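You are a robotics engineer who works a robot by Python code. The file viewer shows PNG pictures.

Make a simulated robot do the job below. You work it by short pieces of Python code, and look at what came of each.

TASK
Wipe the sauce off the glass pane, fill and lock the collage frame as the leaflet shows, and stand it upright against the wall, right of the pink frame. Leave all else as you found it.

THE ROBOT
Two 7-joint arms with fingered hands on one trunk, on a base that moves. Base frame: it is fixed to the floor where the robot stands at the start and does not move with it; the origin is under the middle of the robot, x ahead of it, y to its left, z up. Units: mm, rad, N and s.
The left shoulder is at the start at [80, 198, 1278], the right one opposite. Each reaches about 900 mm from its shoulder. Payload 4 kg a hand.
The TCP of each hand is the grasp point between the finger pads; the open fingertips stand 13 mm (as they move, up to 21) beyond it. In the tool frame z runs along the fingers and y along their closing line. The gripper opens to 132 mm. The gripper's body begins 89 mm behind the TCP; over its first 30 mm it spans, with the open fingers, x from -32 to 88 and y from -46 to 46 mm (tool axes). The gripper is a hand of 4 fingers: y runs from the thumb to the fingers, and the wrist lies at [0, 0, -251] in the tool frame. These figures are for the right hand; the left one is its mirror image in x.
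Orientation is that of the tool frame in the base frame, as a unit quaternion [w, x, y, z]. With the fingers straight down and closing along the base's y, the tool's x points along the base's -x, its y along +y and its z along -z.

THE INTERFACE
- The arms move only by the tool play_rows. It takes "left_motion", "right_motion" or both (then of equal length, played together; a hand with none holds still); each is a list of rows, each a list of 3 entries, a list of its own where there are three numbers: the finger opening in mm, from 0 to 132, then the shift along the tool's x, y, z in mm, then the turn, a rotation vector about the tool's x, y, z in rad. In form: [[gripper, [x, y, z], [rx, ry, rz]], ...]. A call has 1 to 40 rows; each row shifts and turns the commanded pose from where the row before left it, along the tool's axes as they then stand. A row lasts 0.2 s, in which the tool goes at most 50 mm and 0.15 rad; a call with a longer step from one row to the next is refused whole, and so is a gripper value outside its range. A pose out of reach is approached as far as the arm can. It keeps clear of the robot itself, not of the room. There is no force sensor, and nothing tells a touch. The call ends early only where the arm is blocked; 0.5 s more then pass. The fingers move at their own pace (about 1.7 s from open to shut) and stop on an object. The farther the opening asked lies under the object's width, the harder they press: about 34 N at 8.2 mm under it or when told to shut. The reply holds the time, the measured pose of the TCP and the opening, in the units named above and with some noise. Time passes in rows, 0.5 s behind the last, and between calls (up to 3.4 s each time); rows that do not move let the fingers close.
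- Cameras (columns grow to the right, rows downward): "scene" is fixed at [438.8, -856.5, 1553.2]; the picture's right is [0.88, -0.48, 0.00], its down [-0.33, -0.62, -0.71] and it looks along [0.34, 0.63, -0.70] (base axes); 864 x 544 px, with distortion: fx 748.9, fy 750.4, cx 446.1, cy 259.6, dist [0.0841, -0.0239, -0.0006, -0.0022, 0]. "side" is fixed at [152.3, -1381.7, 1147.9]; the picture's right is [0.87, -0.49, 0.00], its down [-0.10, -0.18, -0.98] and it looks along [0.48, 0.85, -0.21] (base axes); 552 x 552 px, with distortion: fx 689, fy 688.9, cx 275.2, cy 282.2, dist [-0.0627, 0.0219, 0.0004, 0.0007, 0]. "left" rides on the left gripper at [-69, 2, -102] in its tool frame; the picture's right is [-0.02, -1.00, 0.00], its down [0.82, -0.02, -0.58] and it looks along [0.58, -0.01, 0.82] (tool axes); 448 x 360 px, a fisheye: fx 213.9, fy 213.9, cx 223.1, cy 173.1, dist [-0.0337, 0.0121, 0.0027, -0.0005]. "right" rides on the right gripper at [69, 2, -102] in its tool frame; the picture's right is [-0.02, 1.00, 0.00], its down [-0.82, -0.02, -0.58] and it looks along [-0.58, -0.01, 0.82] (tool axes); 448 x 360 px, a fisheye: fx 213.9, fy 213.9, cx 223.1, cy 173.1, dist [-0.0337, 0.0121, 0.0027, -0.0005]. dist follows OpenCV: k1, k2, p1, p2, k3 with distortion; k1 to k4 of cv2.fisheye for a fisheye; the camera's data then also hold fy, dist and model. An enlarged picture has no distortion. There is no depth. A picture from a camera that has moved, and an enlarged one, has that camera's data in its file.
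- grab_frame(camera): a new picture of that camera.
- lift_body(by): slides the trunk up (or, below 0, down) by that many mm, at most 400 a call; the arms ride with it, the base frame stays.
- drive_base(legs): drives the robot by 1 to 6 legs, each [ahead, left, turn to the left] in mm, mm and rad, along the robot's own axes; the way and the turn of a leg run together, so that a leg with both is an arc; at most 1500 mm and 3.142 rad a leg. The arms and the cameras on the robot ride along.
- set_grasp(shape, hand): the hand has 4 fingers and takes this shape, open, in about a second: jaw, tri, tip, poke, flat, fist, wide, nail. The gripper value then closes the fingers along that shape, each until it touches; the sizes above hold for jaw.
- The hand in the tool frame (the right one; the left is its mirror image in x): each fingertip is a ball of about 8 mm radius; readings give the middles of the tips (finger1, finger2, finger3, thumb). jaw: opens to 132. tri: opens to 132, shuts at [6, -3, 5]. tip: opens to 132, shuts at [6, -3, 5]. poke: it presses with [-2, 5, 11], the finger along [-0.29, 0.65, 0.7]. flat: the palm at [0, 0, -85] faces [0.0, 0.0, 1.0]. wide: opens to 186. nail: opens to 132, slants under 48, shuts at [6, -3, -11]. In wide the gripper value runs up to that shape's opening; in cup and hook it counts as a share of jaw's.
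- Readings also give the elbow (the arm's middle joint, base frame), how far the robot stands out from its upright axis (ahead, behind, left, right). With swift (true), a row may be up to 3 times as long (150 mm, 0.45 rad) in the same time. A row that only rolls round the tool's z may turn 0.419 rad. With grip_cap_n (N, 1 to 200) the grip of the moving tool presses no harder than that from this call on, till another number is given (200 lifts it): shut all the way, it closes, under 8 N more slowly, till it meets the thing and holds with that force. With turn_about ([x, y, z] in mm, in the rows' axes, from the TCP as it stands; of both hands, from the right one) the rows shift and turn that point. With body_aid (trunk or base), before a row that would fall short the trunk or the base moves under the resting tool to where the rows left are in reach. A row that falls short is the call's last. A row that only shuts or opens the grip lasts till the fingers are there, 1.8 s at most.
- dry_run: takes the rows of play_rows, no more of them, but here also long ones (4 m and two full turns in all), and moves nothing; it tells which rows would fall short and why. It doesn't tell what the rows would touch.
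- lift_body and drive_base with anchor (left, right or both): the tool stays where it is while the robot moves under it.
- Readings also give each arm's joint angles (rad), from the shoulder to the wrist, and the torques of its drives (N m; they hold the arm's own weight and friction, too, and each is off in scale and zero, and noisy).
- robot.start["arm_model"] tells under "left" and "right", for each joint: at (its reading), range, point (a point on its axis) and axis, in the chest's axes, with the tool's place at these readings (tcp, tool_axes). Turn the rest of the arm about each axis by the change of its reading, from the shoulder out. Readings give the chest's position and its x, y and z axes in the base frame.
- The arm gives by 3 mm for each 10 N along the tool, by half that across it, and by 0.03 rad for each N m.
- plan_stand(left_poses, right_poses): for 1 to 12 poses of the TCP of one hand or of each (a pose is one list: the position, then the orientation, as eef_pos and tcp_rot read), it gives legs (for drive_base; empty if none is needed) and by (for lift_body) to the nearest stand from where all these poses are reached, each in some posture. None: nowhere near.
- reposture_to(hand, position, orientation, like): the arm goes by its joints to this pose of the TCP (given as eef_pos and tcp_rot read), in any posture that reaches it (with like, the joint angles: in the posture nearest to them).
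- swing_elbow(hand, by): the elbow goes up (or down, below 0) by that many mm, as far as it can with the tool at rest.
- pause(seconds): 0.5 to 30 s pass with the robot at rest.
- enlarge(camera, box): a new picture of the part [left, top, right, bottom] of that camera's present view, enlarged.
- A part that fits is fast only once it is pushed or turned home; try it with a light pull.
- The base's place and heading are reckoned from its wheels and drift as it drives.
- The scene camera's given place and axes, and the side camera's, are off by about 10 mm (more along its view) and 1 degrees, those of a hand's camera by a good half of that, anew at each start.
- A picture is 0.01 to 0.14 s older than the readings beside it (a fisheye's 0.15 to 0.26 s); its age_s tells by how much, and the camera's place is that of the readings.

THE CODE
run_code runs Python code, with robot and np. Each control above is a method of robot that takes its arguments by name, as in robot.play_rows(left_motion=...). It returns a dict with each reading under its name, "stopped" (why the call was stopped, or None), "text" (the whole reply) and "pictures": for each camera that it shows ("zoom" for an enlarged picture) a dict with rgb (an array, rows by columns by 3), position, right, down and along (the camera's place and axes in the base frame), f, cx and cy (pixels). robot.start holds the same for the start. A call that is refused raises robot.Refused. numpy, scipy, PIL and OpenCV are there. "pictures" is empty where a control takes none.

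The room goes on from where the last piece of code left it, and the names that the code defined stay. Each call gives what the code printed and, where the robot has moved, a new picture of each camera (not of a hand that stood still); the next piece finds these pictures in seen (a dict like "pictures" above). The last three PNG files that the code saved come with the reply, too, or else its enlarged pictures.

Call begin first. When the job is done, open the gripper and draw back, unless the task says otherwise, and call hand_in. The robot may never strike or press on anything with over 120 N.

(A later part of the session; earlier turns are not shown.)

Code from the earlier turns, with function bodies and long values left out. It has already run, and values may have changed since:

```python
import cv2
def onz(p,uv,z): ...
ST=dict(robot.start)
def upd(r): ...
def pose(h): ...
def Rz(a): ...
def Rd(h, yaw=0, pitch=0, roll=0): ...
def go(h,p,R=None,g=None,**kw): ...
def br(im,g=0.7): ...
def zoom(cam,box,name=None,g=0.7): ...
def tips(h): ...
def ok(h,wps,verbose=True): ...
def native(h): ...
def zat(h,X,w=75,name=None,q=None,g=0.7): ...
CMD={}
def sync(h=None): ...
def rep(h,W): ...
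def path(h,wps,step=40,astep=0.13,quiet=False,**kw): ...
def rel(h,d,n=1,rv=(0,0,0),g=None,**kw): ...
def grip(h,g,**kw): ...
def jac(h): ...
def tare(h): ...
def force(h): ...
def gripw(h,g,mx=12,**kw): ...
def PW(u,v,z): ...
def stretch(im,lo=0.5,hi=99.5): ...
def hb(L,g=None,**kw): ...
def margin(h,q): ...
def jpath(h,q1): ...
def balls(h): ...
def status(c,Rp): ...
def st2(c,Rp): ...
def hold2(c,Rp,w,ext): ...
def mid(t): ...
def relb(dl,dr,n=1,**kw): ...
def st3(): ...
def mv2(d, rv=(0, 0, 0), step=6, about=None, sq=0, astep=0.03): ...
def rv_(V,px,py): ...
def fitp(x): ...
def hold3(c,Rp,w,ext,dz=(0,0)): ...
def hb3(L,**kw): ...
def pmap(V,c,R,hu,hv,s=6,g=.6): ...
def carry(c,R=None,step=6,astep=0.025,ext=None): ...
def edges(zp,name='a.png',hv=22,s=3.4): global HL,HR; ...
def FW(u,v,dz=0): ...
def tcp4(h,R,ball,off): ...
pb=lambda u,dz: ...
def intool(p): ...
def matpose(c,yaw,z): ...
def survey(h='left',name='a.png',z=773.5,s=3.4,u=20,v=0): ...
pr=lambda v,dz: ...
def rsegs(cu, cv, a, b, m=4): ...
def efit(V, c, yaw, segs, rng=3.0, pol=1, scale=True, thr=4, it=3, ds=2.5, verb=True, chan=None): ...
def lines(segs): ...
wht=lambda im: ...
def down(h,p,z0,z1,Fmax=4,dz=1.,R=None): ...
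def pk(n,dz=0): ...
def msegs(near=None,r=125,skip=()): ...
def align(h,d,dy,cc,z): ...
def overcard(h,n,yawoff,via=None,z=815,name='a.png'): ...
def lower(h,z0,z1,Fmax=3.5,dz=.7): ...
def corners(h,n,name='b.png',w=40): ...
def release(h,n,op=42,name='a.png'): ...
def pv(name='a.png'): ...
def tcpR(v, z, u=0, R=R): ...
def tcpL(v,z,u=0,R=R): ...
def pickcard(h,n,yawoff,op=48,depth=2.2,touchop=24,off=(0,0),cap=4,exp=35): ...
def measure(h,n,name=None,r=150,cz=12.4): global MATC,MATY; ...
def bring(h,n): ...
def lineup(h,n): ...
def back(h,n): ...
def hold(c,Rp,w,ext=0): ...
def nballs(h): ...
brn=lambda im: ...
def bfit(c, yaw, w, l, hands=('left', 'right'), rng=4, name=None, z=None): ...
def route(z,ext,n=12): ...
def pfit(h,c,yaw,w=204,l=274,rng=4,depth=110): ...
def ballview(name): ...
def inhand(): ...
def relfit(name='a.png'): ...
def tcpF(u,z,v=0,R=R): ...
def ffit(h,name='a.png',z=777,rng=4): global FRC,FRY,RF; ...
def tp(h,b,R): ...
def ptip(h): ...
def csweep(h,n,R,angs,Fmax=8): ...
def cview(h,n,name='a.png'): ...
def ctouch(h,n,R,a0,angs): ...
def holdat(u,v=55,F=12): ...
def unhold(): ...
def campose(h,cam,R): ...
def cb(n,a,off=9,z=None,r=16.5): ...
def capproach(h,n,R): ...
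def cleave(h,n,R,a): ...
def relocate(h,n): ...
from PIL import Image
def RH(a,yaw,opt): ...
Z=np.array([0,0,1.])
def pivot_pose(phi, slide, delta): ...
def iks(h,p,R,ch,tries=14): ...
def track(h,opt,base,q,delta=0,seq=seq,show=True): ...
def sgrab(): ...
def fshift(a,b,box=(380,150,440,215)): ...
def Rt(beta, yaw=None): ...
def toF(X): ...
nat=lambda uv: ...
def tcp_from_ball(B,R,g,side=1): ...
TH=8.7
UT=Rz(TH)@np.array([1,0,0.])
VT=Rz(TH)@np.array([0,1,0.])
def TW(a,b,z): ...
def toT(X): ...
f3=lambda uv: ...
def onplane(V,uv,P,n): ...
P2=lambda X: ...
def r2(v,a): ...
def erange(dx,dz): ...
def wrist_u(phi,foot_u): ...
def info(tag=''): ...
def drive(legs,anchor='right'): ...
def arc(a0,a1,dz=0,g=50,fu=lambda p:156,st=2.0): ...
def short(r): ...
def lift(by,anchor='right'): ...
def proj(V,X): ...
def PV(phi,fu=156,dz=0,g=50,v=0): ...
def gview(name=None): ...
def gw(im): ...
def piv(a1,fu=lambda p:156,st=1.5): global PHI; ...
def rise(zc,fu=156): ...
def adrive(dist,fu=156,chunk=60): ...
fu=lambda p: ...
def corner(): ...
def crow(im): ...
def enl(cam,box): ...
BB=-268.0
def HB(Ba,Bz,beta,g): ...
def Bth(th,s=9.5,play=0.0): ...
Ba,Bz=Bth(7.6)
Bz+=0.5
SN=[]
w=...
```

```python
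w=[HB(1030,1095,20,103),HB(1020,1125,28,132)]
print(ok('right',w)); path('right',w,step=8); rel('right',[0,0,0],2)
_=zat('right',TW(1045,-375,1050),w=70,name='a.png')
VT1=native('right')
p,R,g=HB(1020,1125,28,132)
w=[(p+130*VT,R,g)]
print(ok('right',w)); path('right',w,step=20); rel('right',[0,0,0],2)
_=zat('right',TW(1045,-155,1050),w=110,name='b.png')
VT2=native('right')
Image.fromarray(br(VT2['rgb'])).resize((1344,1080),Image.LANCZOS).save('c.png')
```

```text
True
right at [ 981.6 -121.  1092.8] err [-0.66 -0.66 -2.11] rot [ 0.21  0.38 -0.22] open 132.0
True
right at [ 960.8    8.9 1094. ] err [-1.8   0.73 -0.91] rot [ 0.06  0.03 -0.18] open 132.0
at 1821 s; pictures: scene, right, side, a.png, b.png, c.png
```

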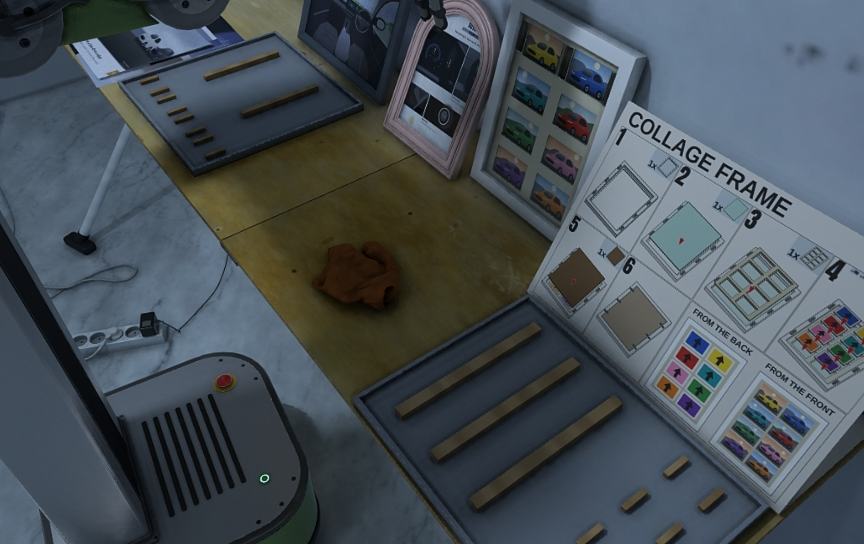

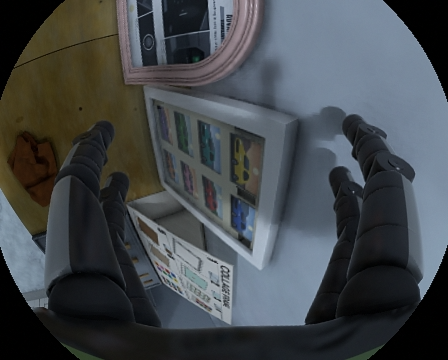

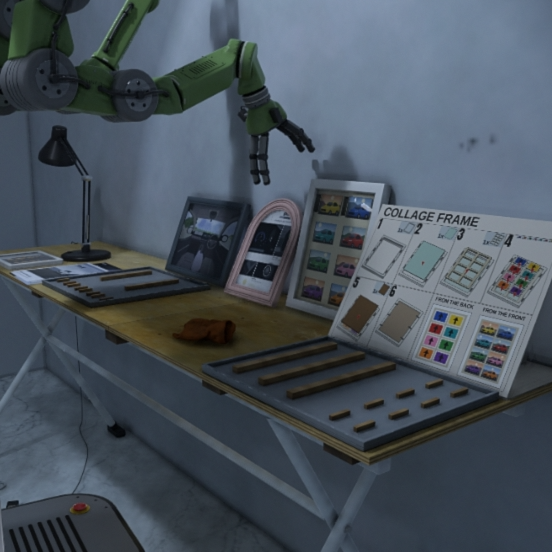

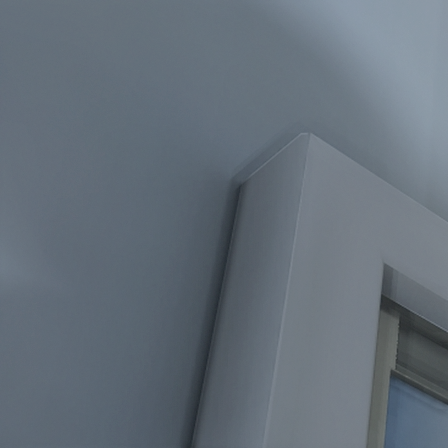

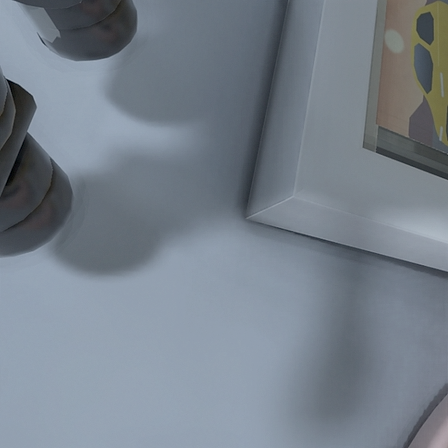

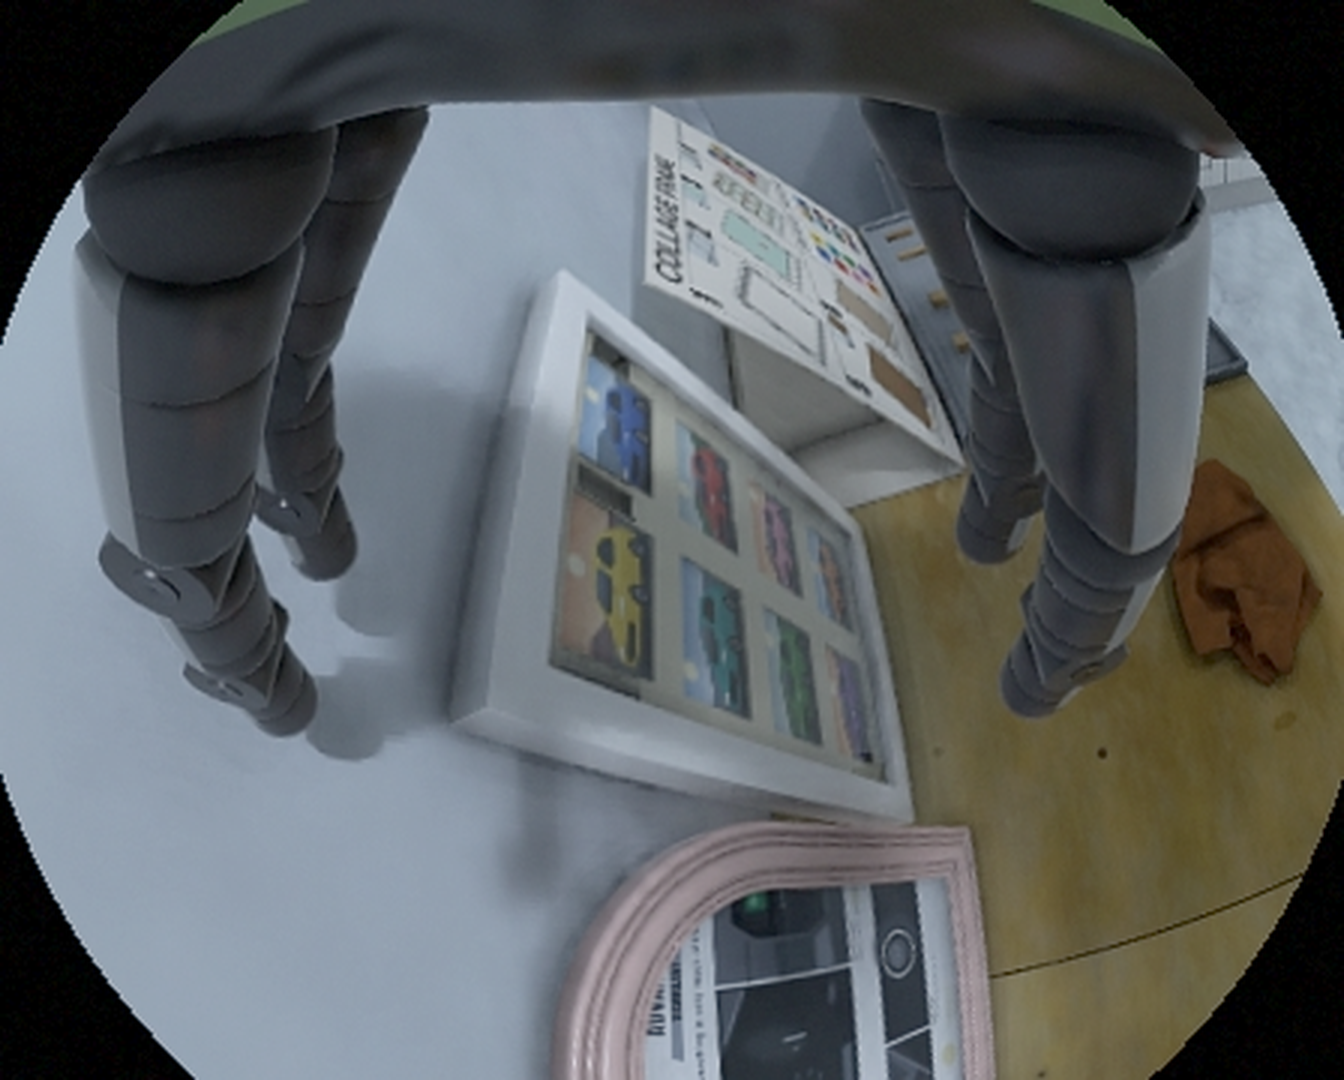

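```python
p,R=CMD['right']
go('right',p-15*UT+10*Z,R,132)
hd=np.degrees(ST['robot x, y, heading'][2]); d=Rz(-hd)@(190*VT)
upd(robot.drive_base(legs=[[float(d[0]),float(d[1]),0.]])); sync(); print(ST['robot x, y, heading'],ST['stopped'],toT(pose('right')[0]))
rel('right',[0,0,0],2)
_=zat('right',TW(1025,-150,985),w=75,name='a.png',g=0.6)
```

```text
right at [ 946.4    5.3 1104.2] err [-0.98 -0.75 -0.5 ] rot [ 0.04 -0.15 -0.06] open 132.0
[317.3, 269.4, -0.008] None [ 936.9   58.3 1104.7]
at 1824 s; pictures: scene, right, left, side, a.png
```

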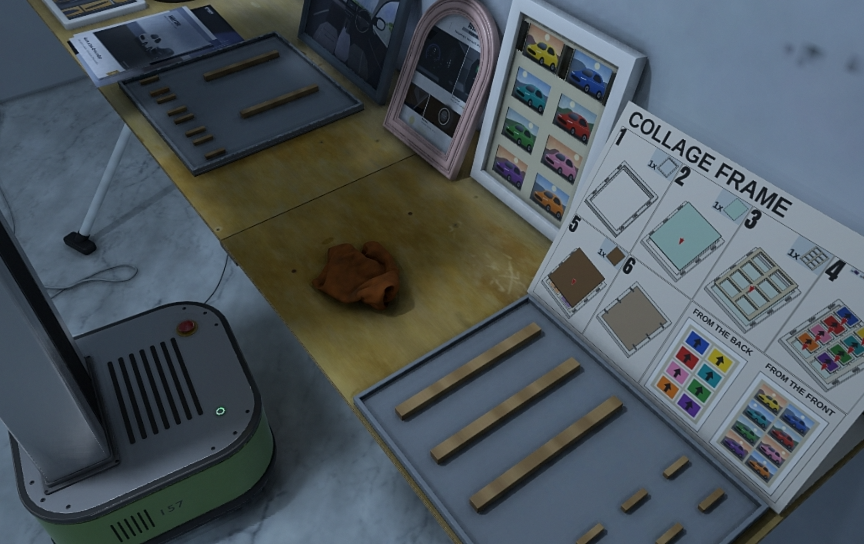

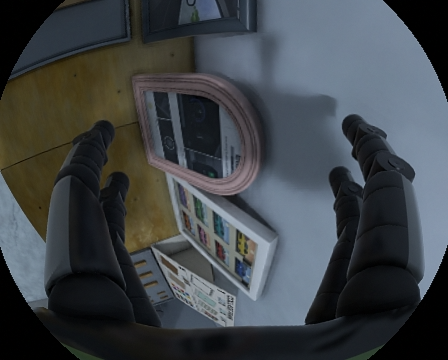

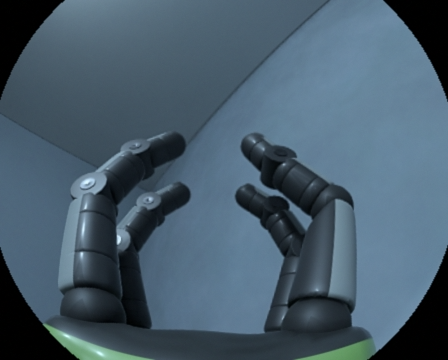

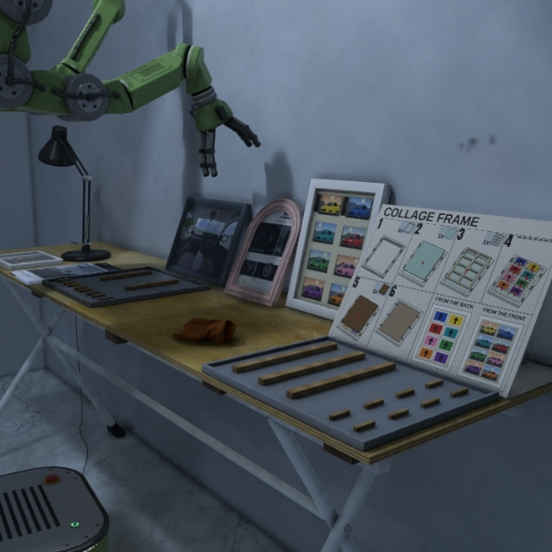

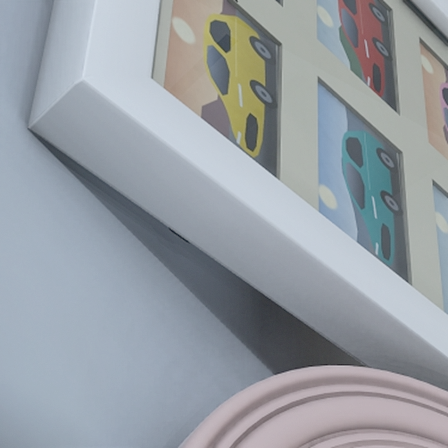

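```python
hd=np.degrees(ST['robot x, y, heading'][2]); d1=Rz(-hd)@(-220*UT); d2=Rz(-hd)@(-250*VT)
upd(robot.drive_base(legs=[[float(d1[0]),float(d1[1]),0.],[float(d2[0]),float(d2[1]),0.]])); sync(); print(ST['robot x, y, heading'],ST['stopped'],toT(pose('right')[0]))
w=[(TW(760,-268,1000),Rd('right',TH,32),132)]
print(ok('right',w)); path('right',w); rel('right',[0,0,0],3)
_=zat('right',TW(990,-268,905),w=200,name='a.png',g=0.7)
zoom('side',(270,160,410,330),'b.png')
zoom('scene',(440,0,680,250),'c.png');
```

```text
[138.2, -16.1, -0.0] None [ 714.5 -200.6 1103.1]
True
right at [ 792.3 -148.2 1001.5] err [0.51 1.76 1.5 ] rot [-0.1  -0.04 -0.02] open 132.0
at 1832 s; pictures: scene, right, left, side, a.png, b.png, c.png
```

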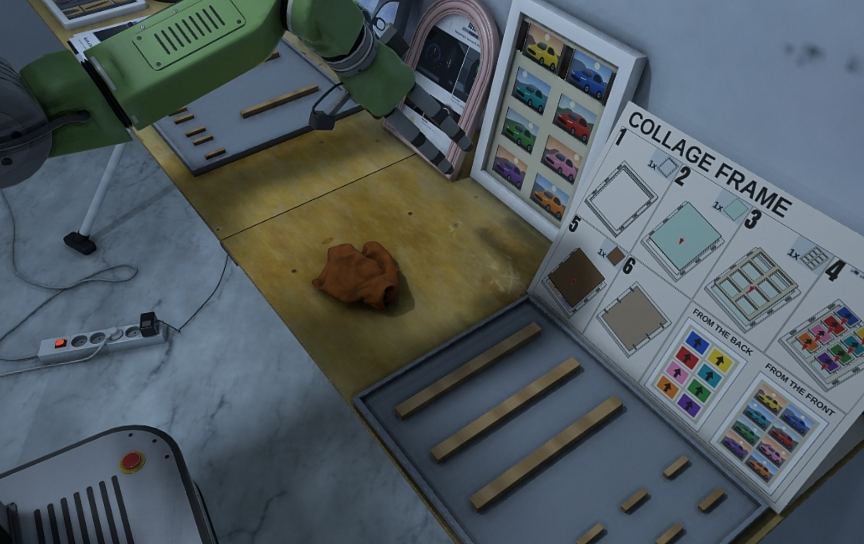

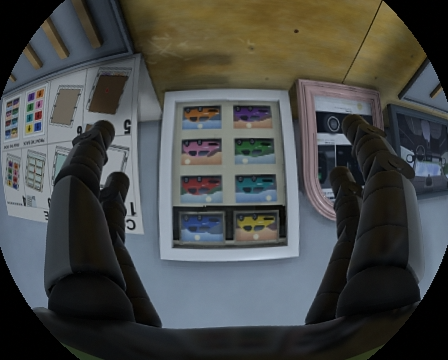

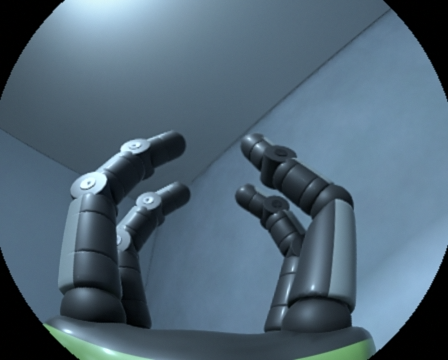

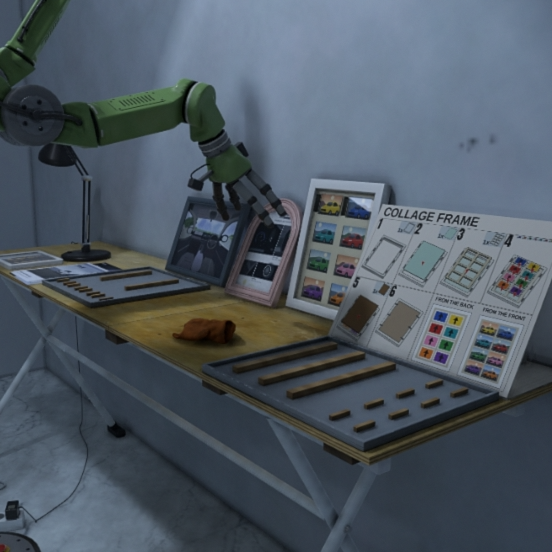

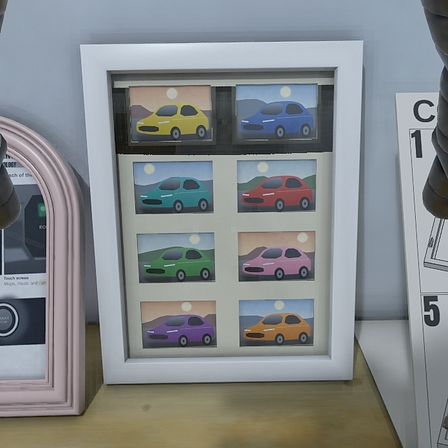

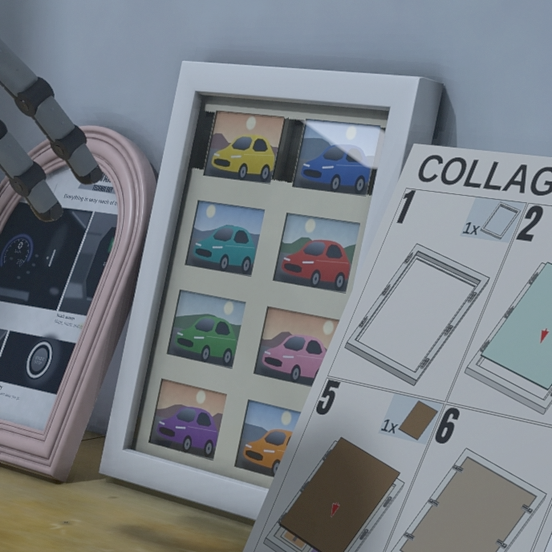

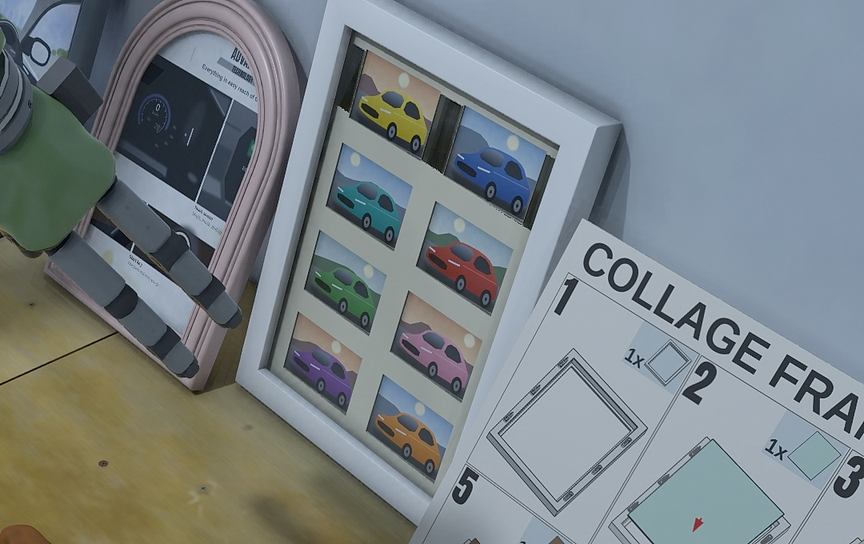

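```python
hd=np.degrees(ST['robot x, y, heading'][2]); d=Rz(-hd)@np.array([-200,30,0.])
go('right',TW(690,-268,1020),Rd('right',TH,15),132)
upd(robot.drive_base(legs=[[float(d[0]),float(d[1]),0.]])); sync(); print(ST['robot x, y, heading'],ST['stopped'])
gripw('left',132)
a=enl('scene',(440,0,680,250))['rgb']
upd(robot.pause(seconds=15.0))
b=enl('scene',(440,0,680,250))['rgb']
ga=cv2.cvtColor(a,cv2.COLOR_RGB2GRAY).astype(np.float32); gb=cv2.cvtColor(b,cv2.COLOR_RGB2GRAY).astype(np.float32)
for nm,(x0,y0,x1,y1) in {'foot':(225,330,330,440),'top':(540,90,640,180)}.items():
    print(nm,np.round(cv2.phaseCorrelate(ga[y0:y1,x0:x1].copy(),gb[y0:y1,x0:x1].copy())[0],2))
s_start=robot.start['pictures']['scene']['rgb']; s_now=sgrab()['rgb']
Image.fromarray(br(np.vstack([s_start,s_now]))).save('a.png')
zoom('scene',(690,350,850,500),'b.png')
d_start=robot.start['pictures']['side']['rgb']; d_now=robot.grab_frame(camera='side')['pictures']['side']['rgb']
Image.fromarray(br(np.hstack([d_start,d_now]))).save('c.png')
print(ST['left_eef_pos'],ST['right_eef_pos'],ST['left_opening'],ST['right_opening'])
```

```text
right at [ 721.5 -159.9 1020.3] err [-1.1   0.65  0.3 ] rot [ 0.18 -0.32 -0.23] open 132.0
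[-71.7, 10.0, -0.001] None
left grip [132.1, 132.1] t 1837.7
foot [-0.01 -0.02]
top [-0.   -0.02]
[348.4, 318.3, 1734.1] [520.9, -127.9, 1020.0] 132.1 132.0
at 1853 s; pictures: scene, right, left, side, a.png, b.png, c.png
```

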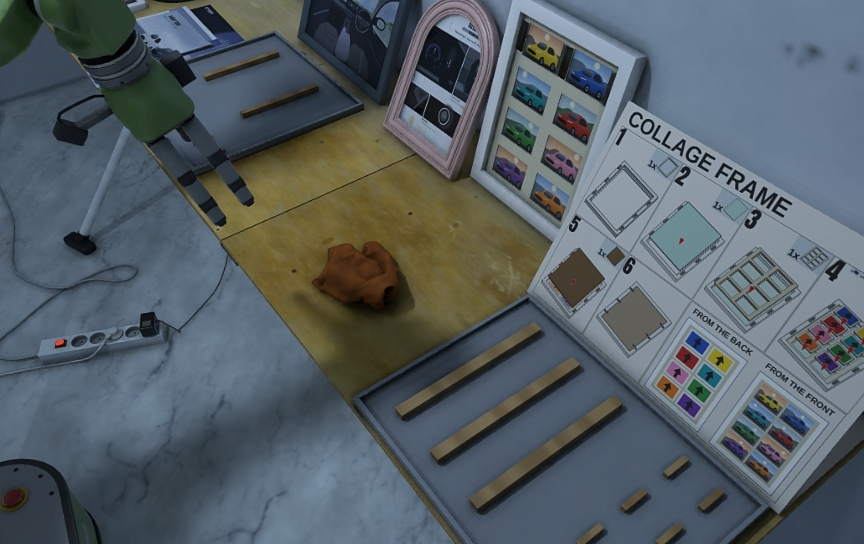

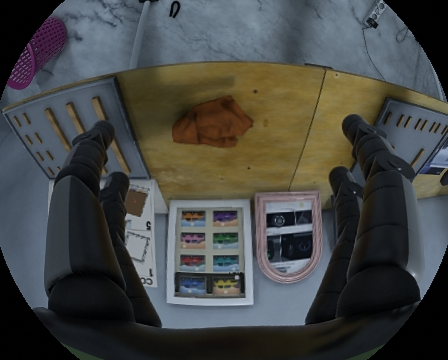

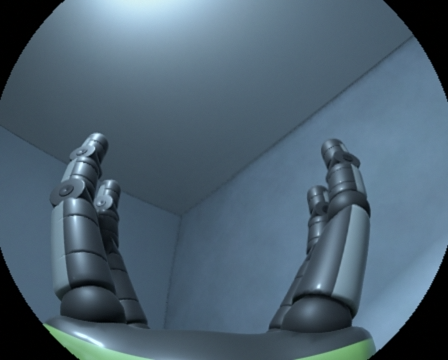

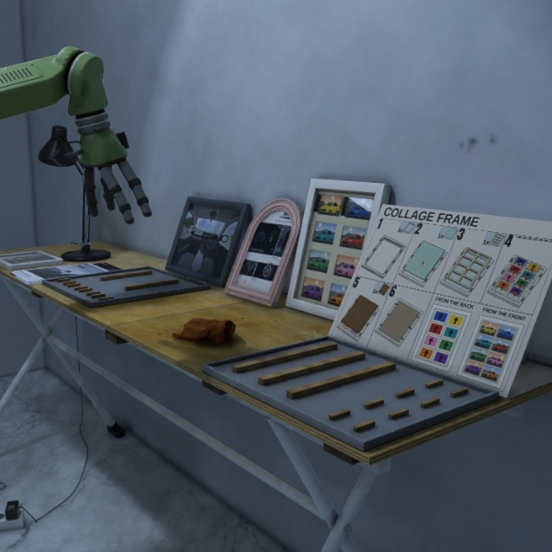

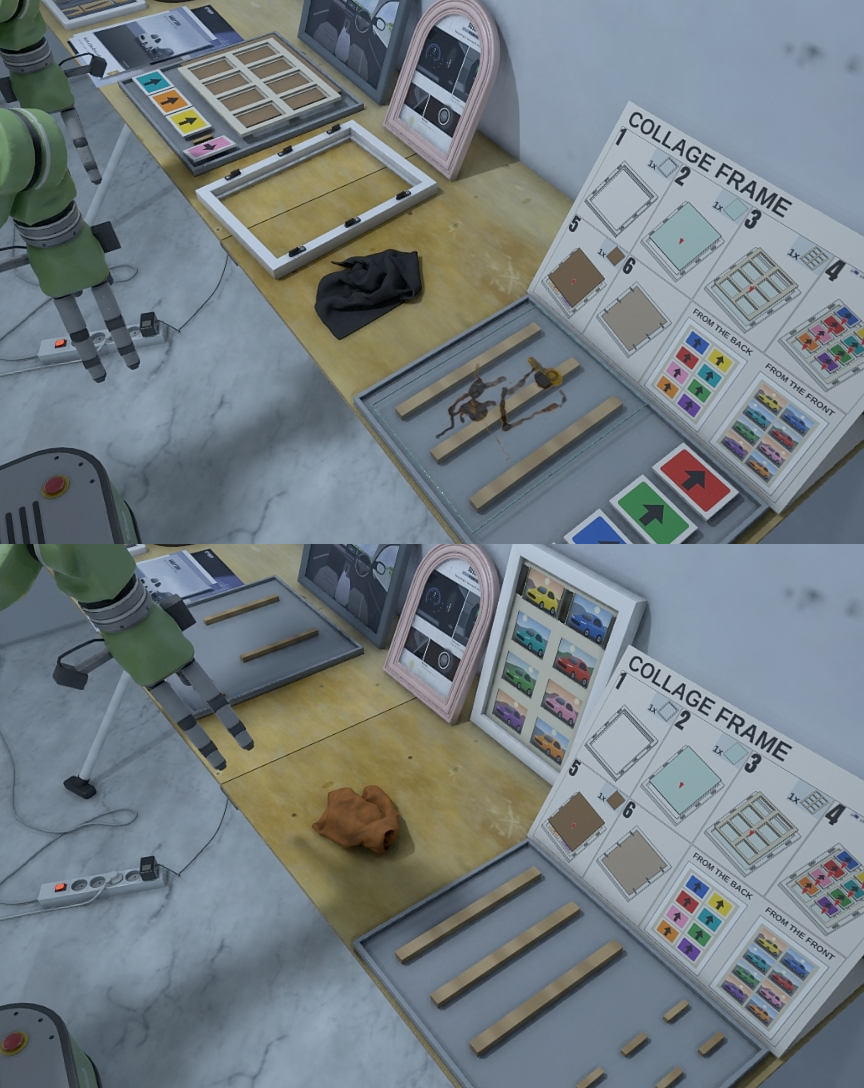

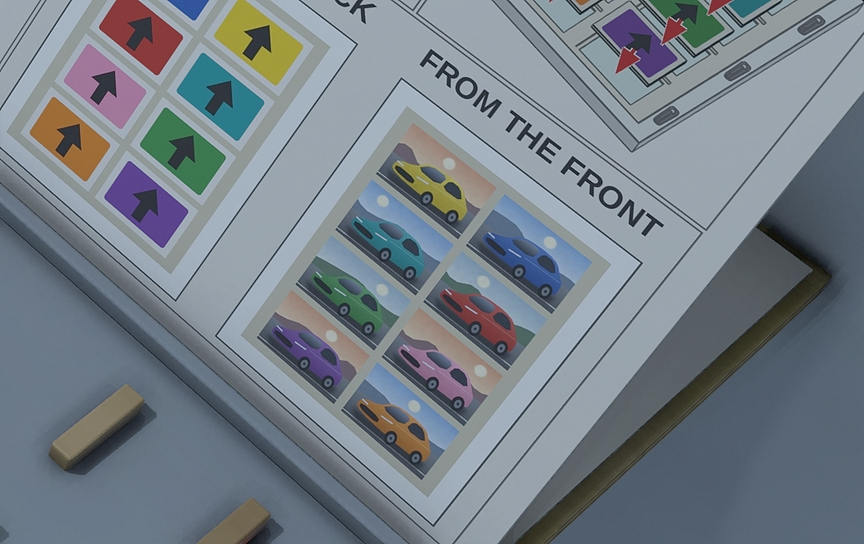

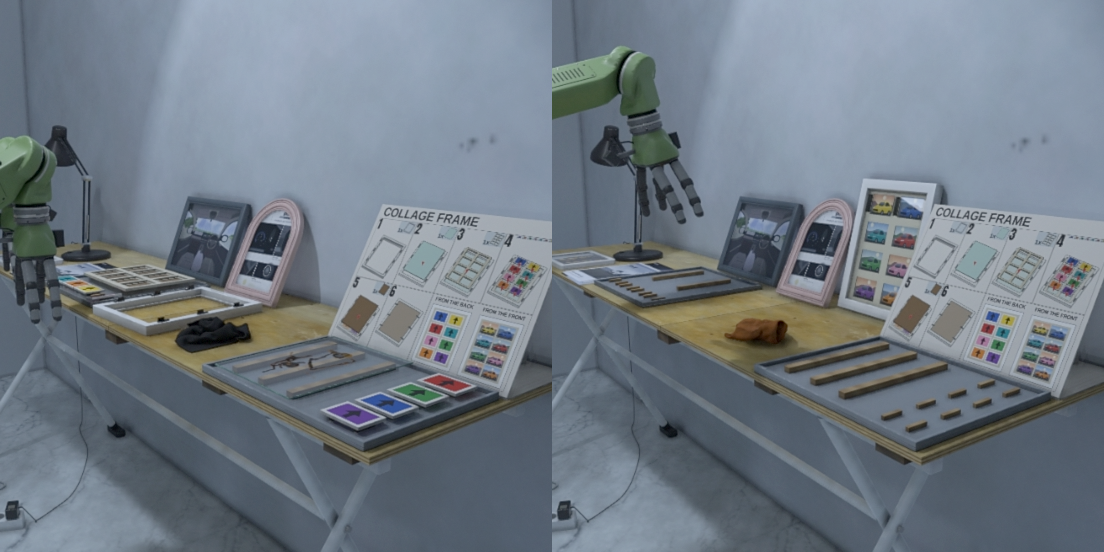

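```python
S0=robot.start['pictures']['scene']; S1=sgrab()
def cen(S,mask,z):
    ys,xs=np.nonzero(mask); P=np.array([onz(S,(x,y),z) for x,y in list(zip(xs,ys))[::9]]).reshape(-1,3); return P.mean(0),P.min(0),P.max(0)
box=np.zeros((544,864),bool); box[235:345,300:435]=True
a=S0['rgb'].astype(int); b=S1['rgb'].astype(int)
m0=box&(np.abs(a[...,0]-a[...,2])<14)&(a.sum(2)<150)
m1=box&(b[...,0]>1.45*b[...,1])
def big(m):
    n,l,s,_=cv2.connectedComponentsWithStats(cv2.morphologyEx(m.astype(np.uint8),cv2.MORPH_OPEN,np.ones((3,3),np.uint8))); return l==(1+np.argmax(s[1:,4]))
m0,m1=big(m0),big(m1)
for z0,z1 in [(762,768),(765,765)]:
    c0=cen(S0,m0,z0)[0]; c1=cen(S1,m1,z1)[0]; print(np.round(c0),np.round(c1),round(float(np.linalg.norm((c1-c0)[:2])),1),m0.sum(),m1.sum())
```

```text
[ 694. -148.  762.] [ 695. -122.  768.] 26.2 6256 4172
[ 693. -151.  765.] [ 696. -119.  765.] 31.7 6256 4172
at 1853 s; pictures: none, as the robot has not moved
```

Request:
hand_in()

```text
Handed in.
```

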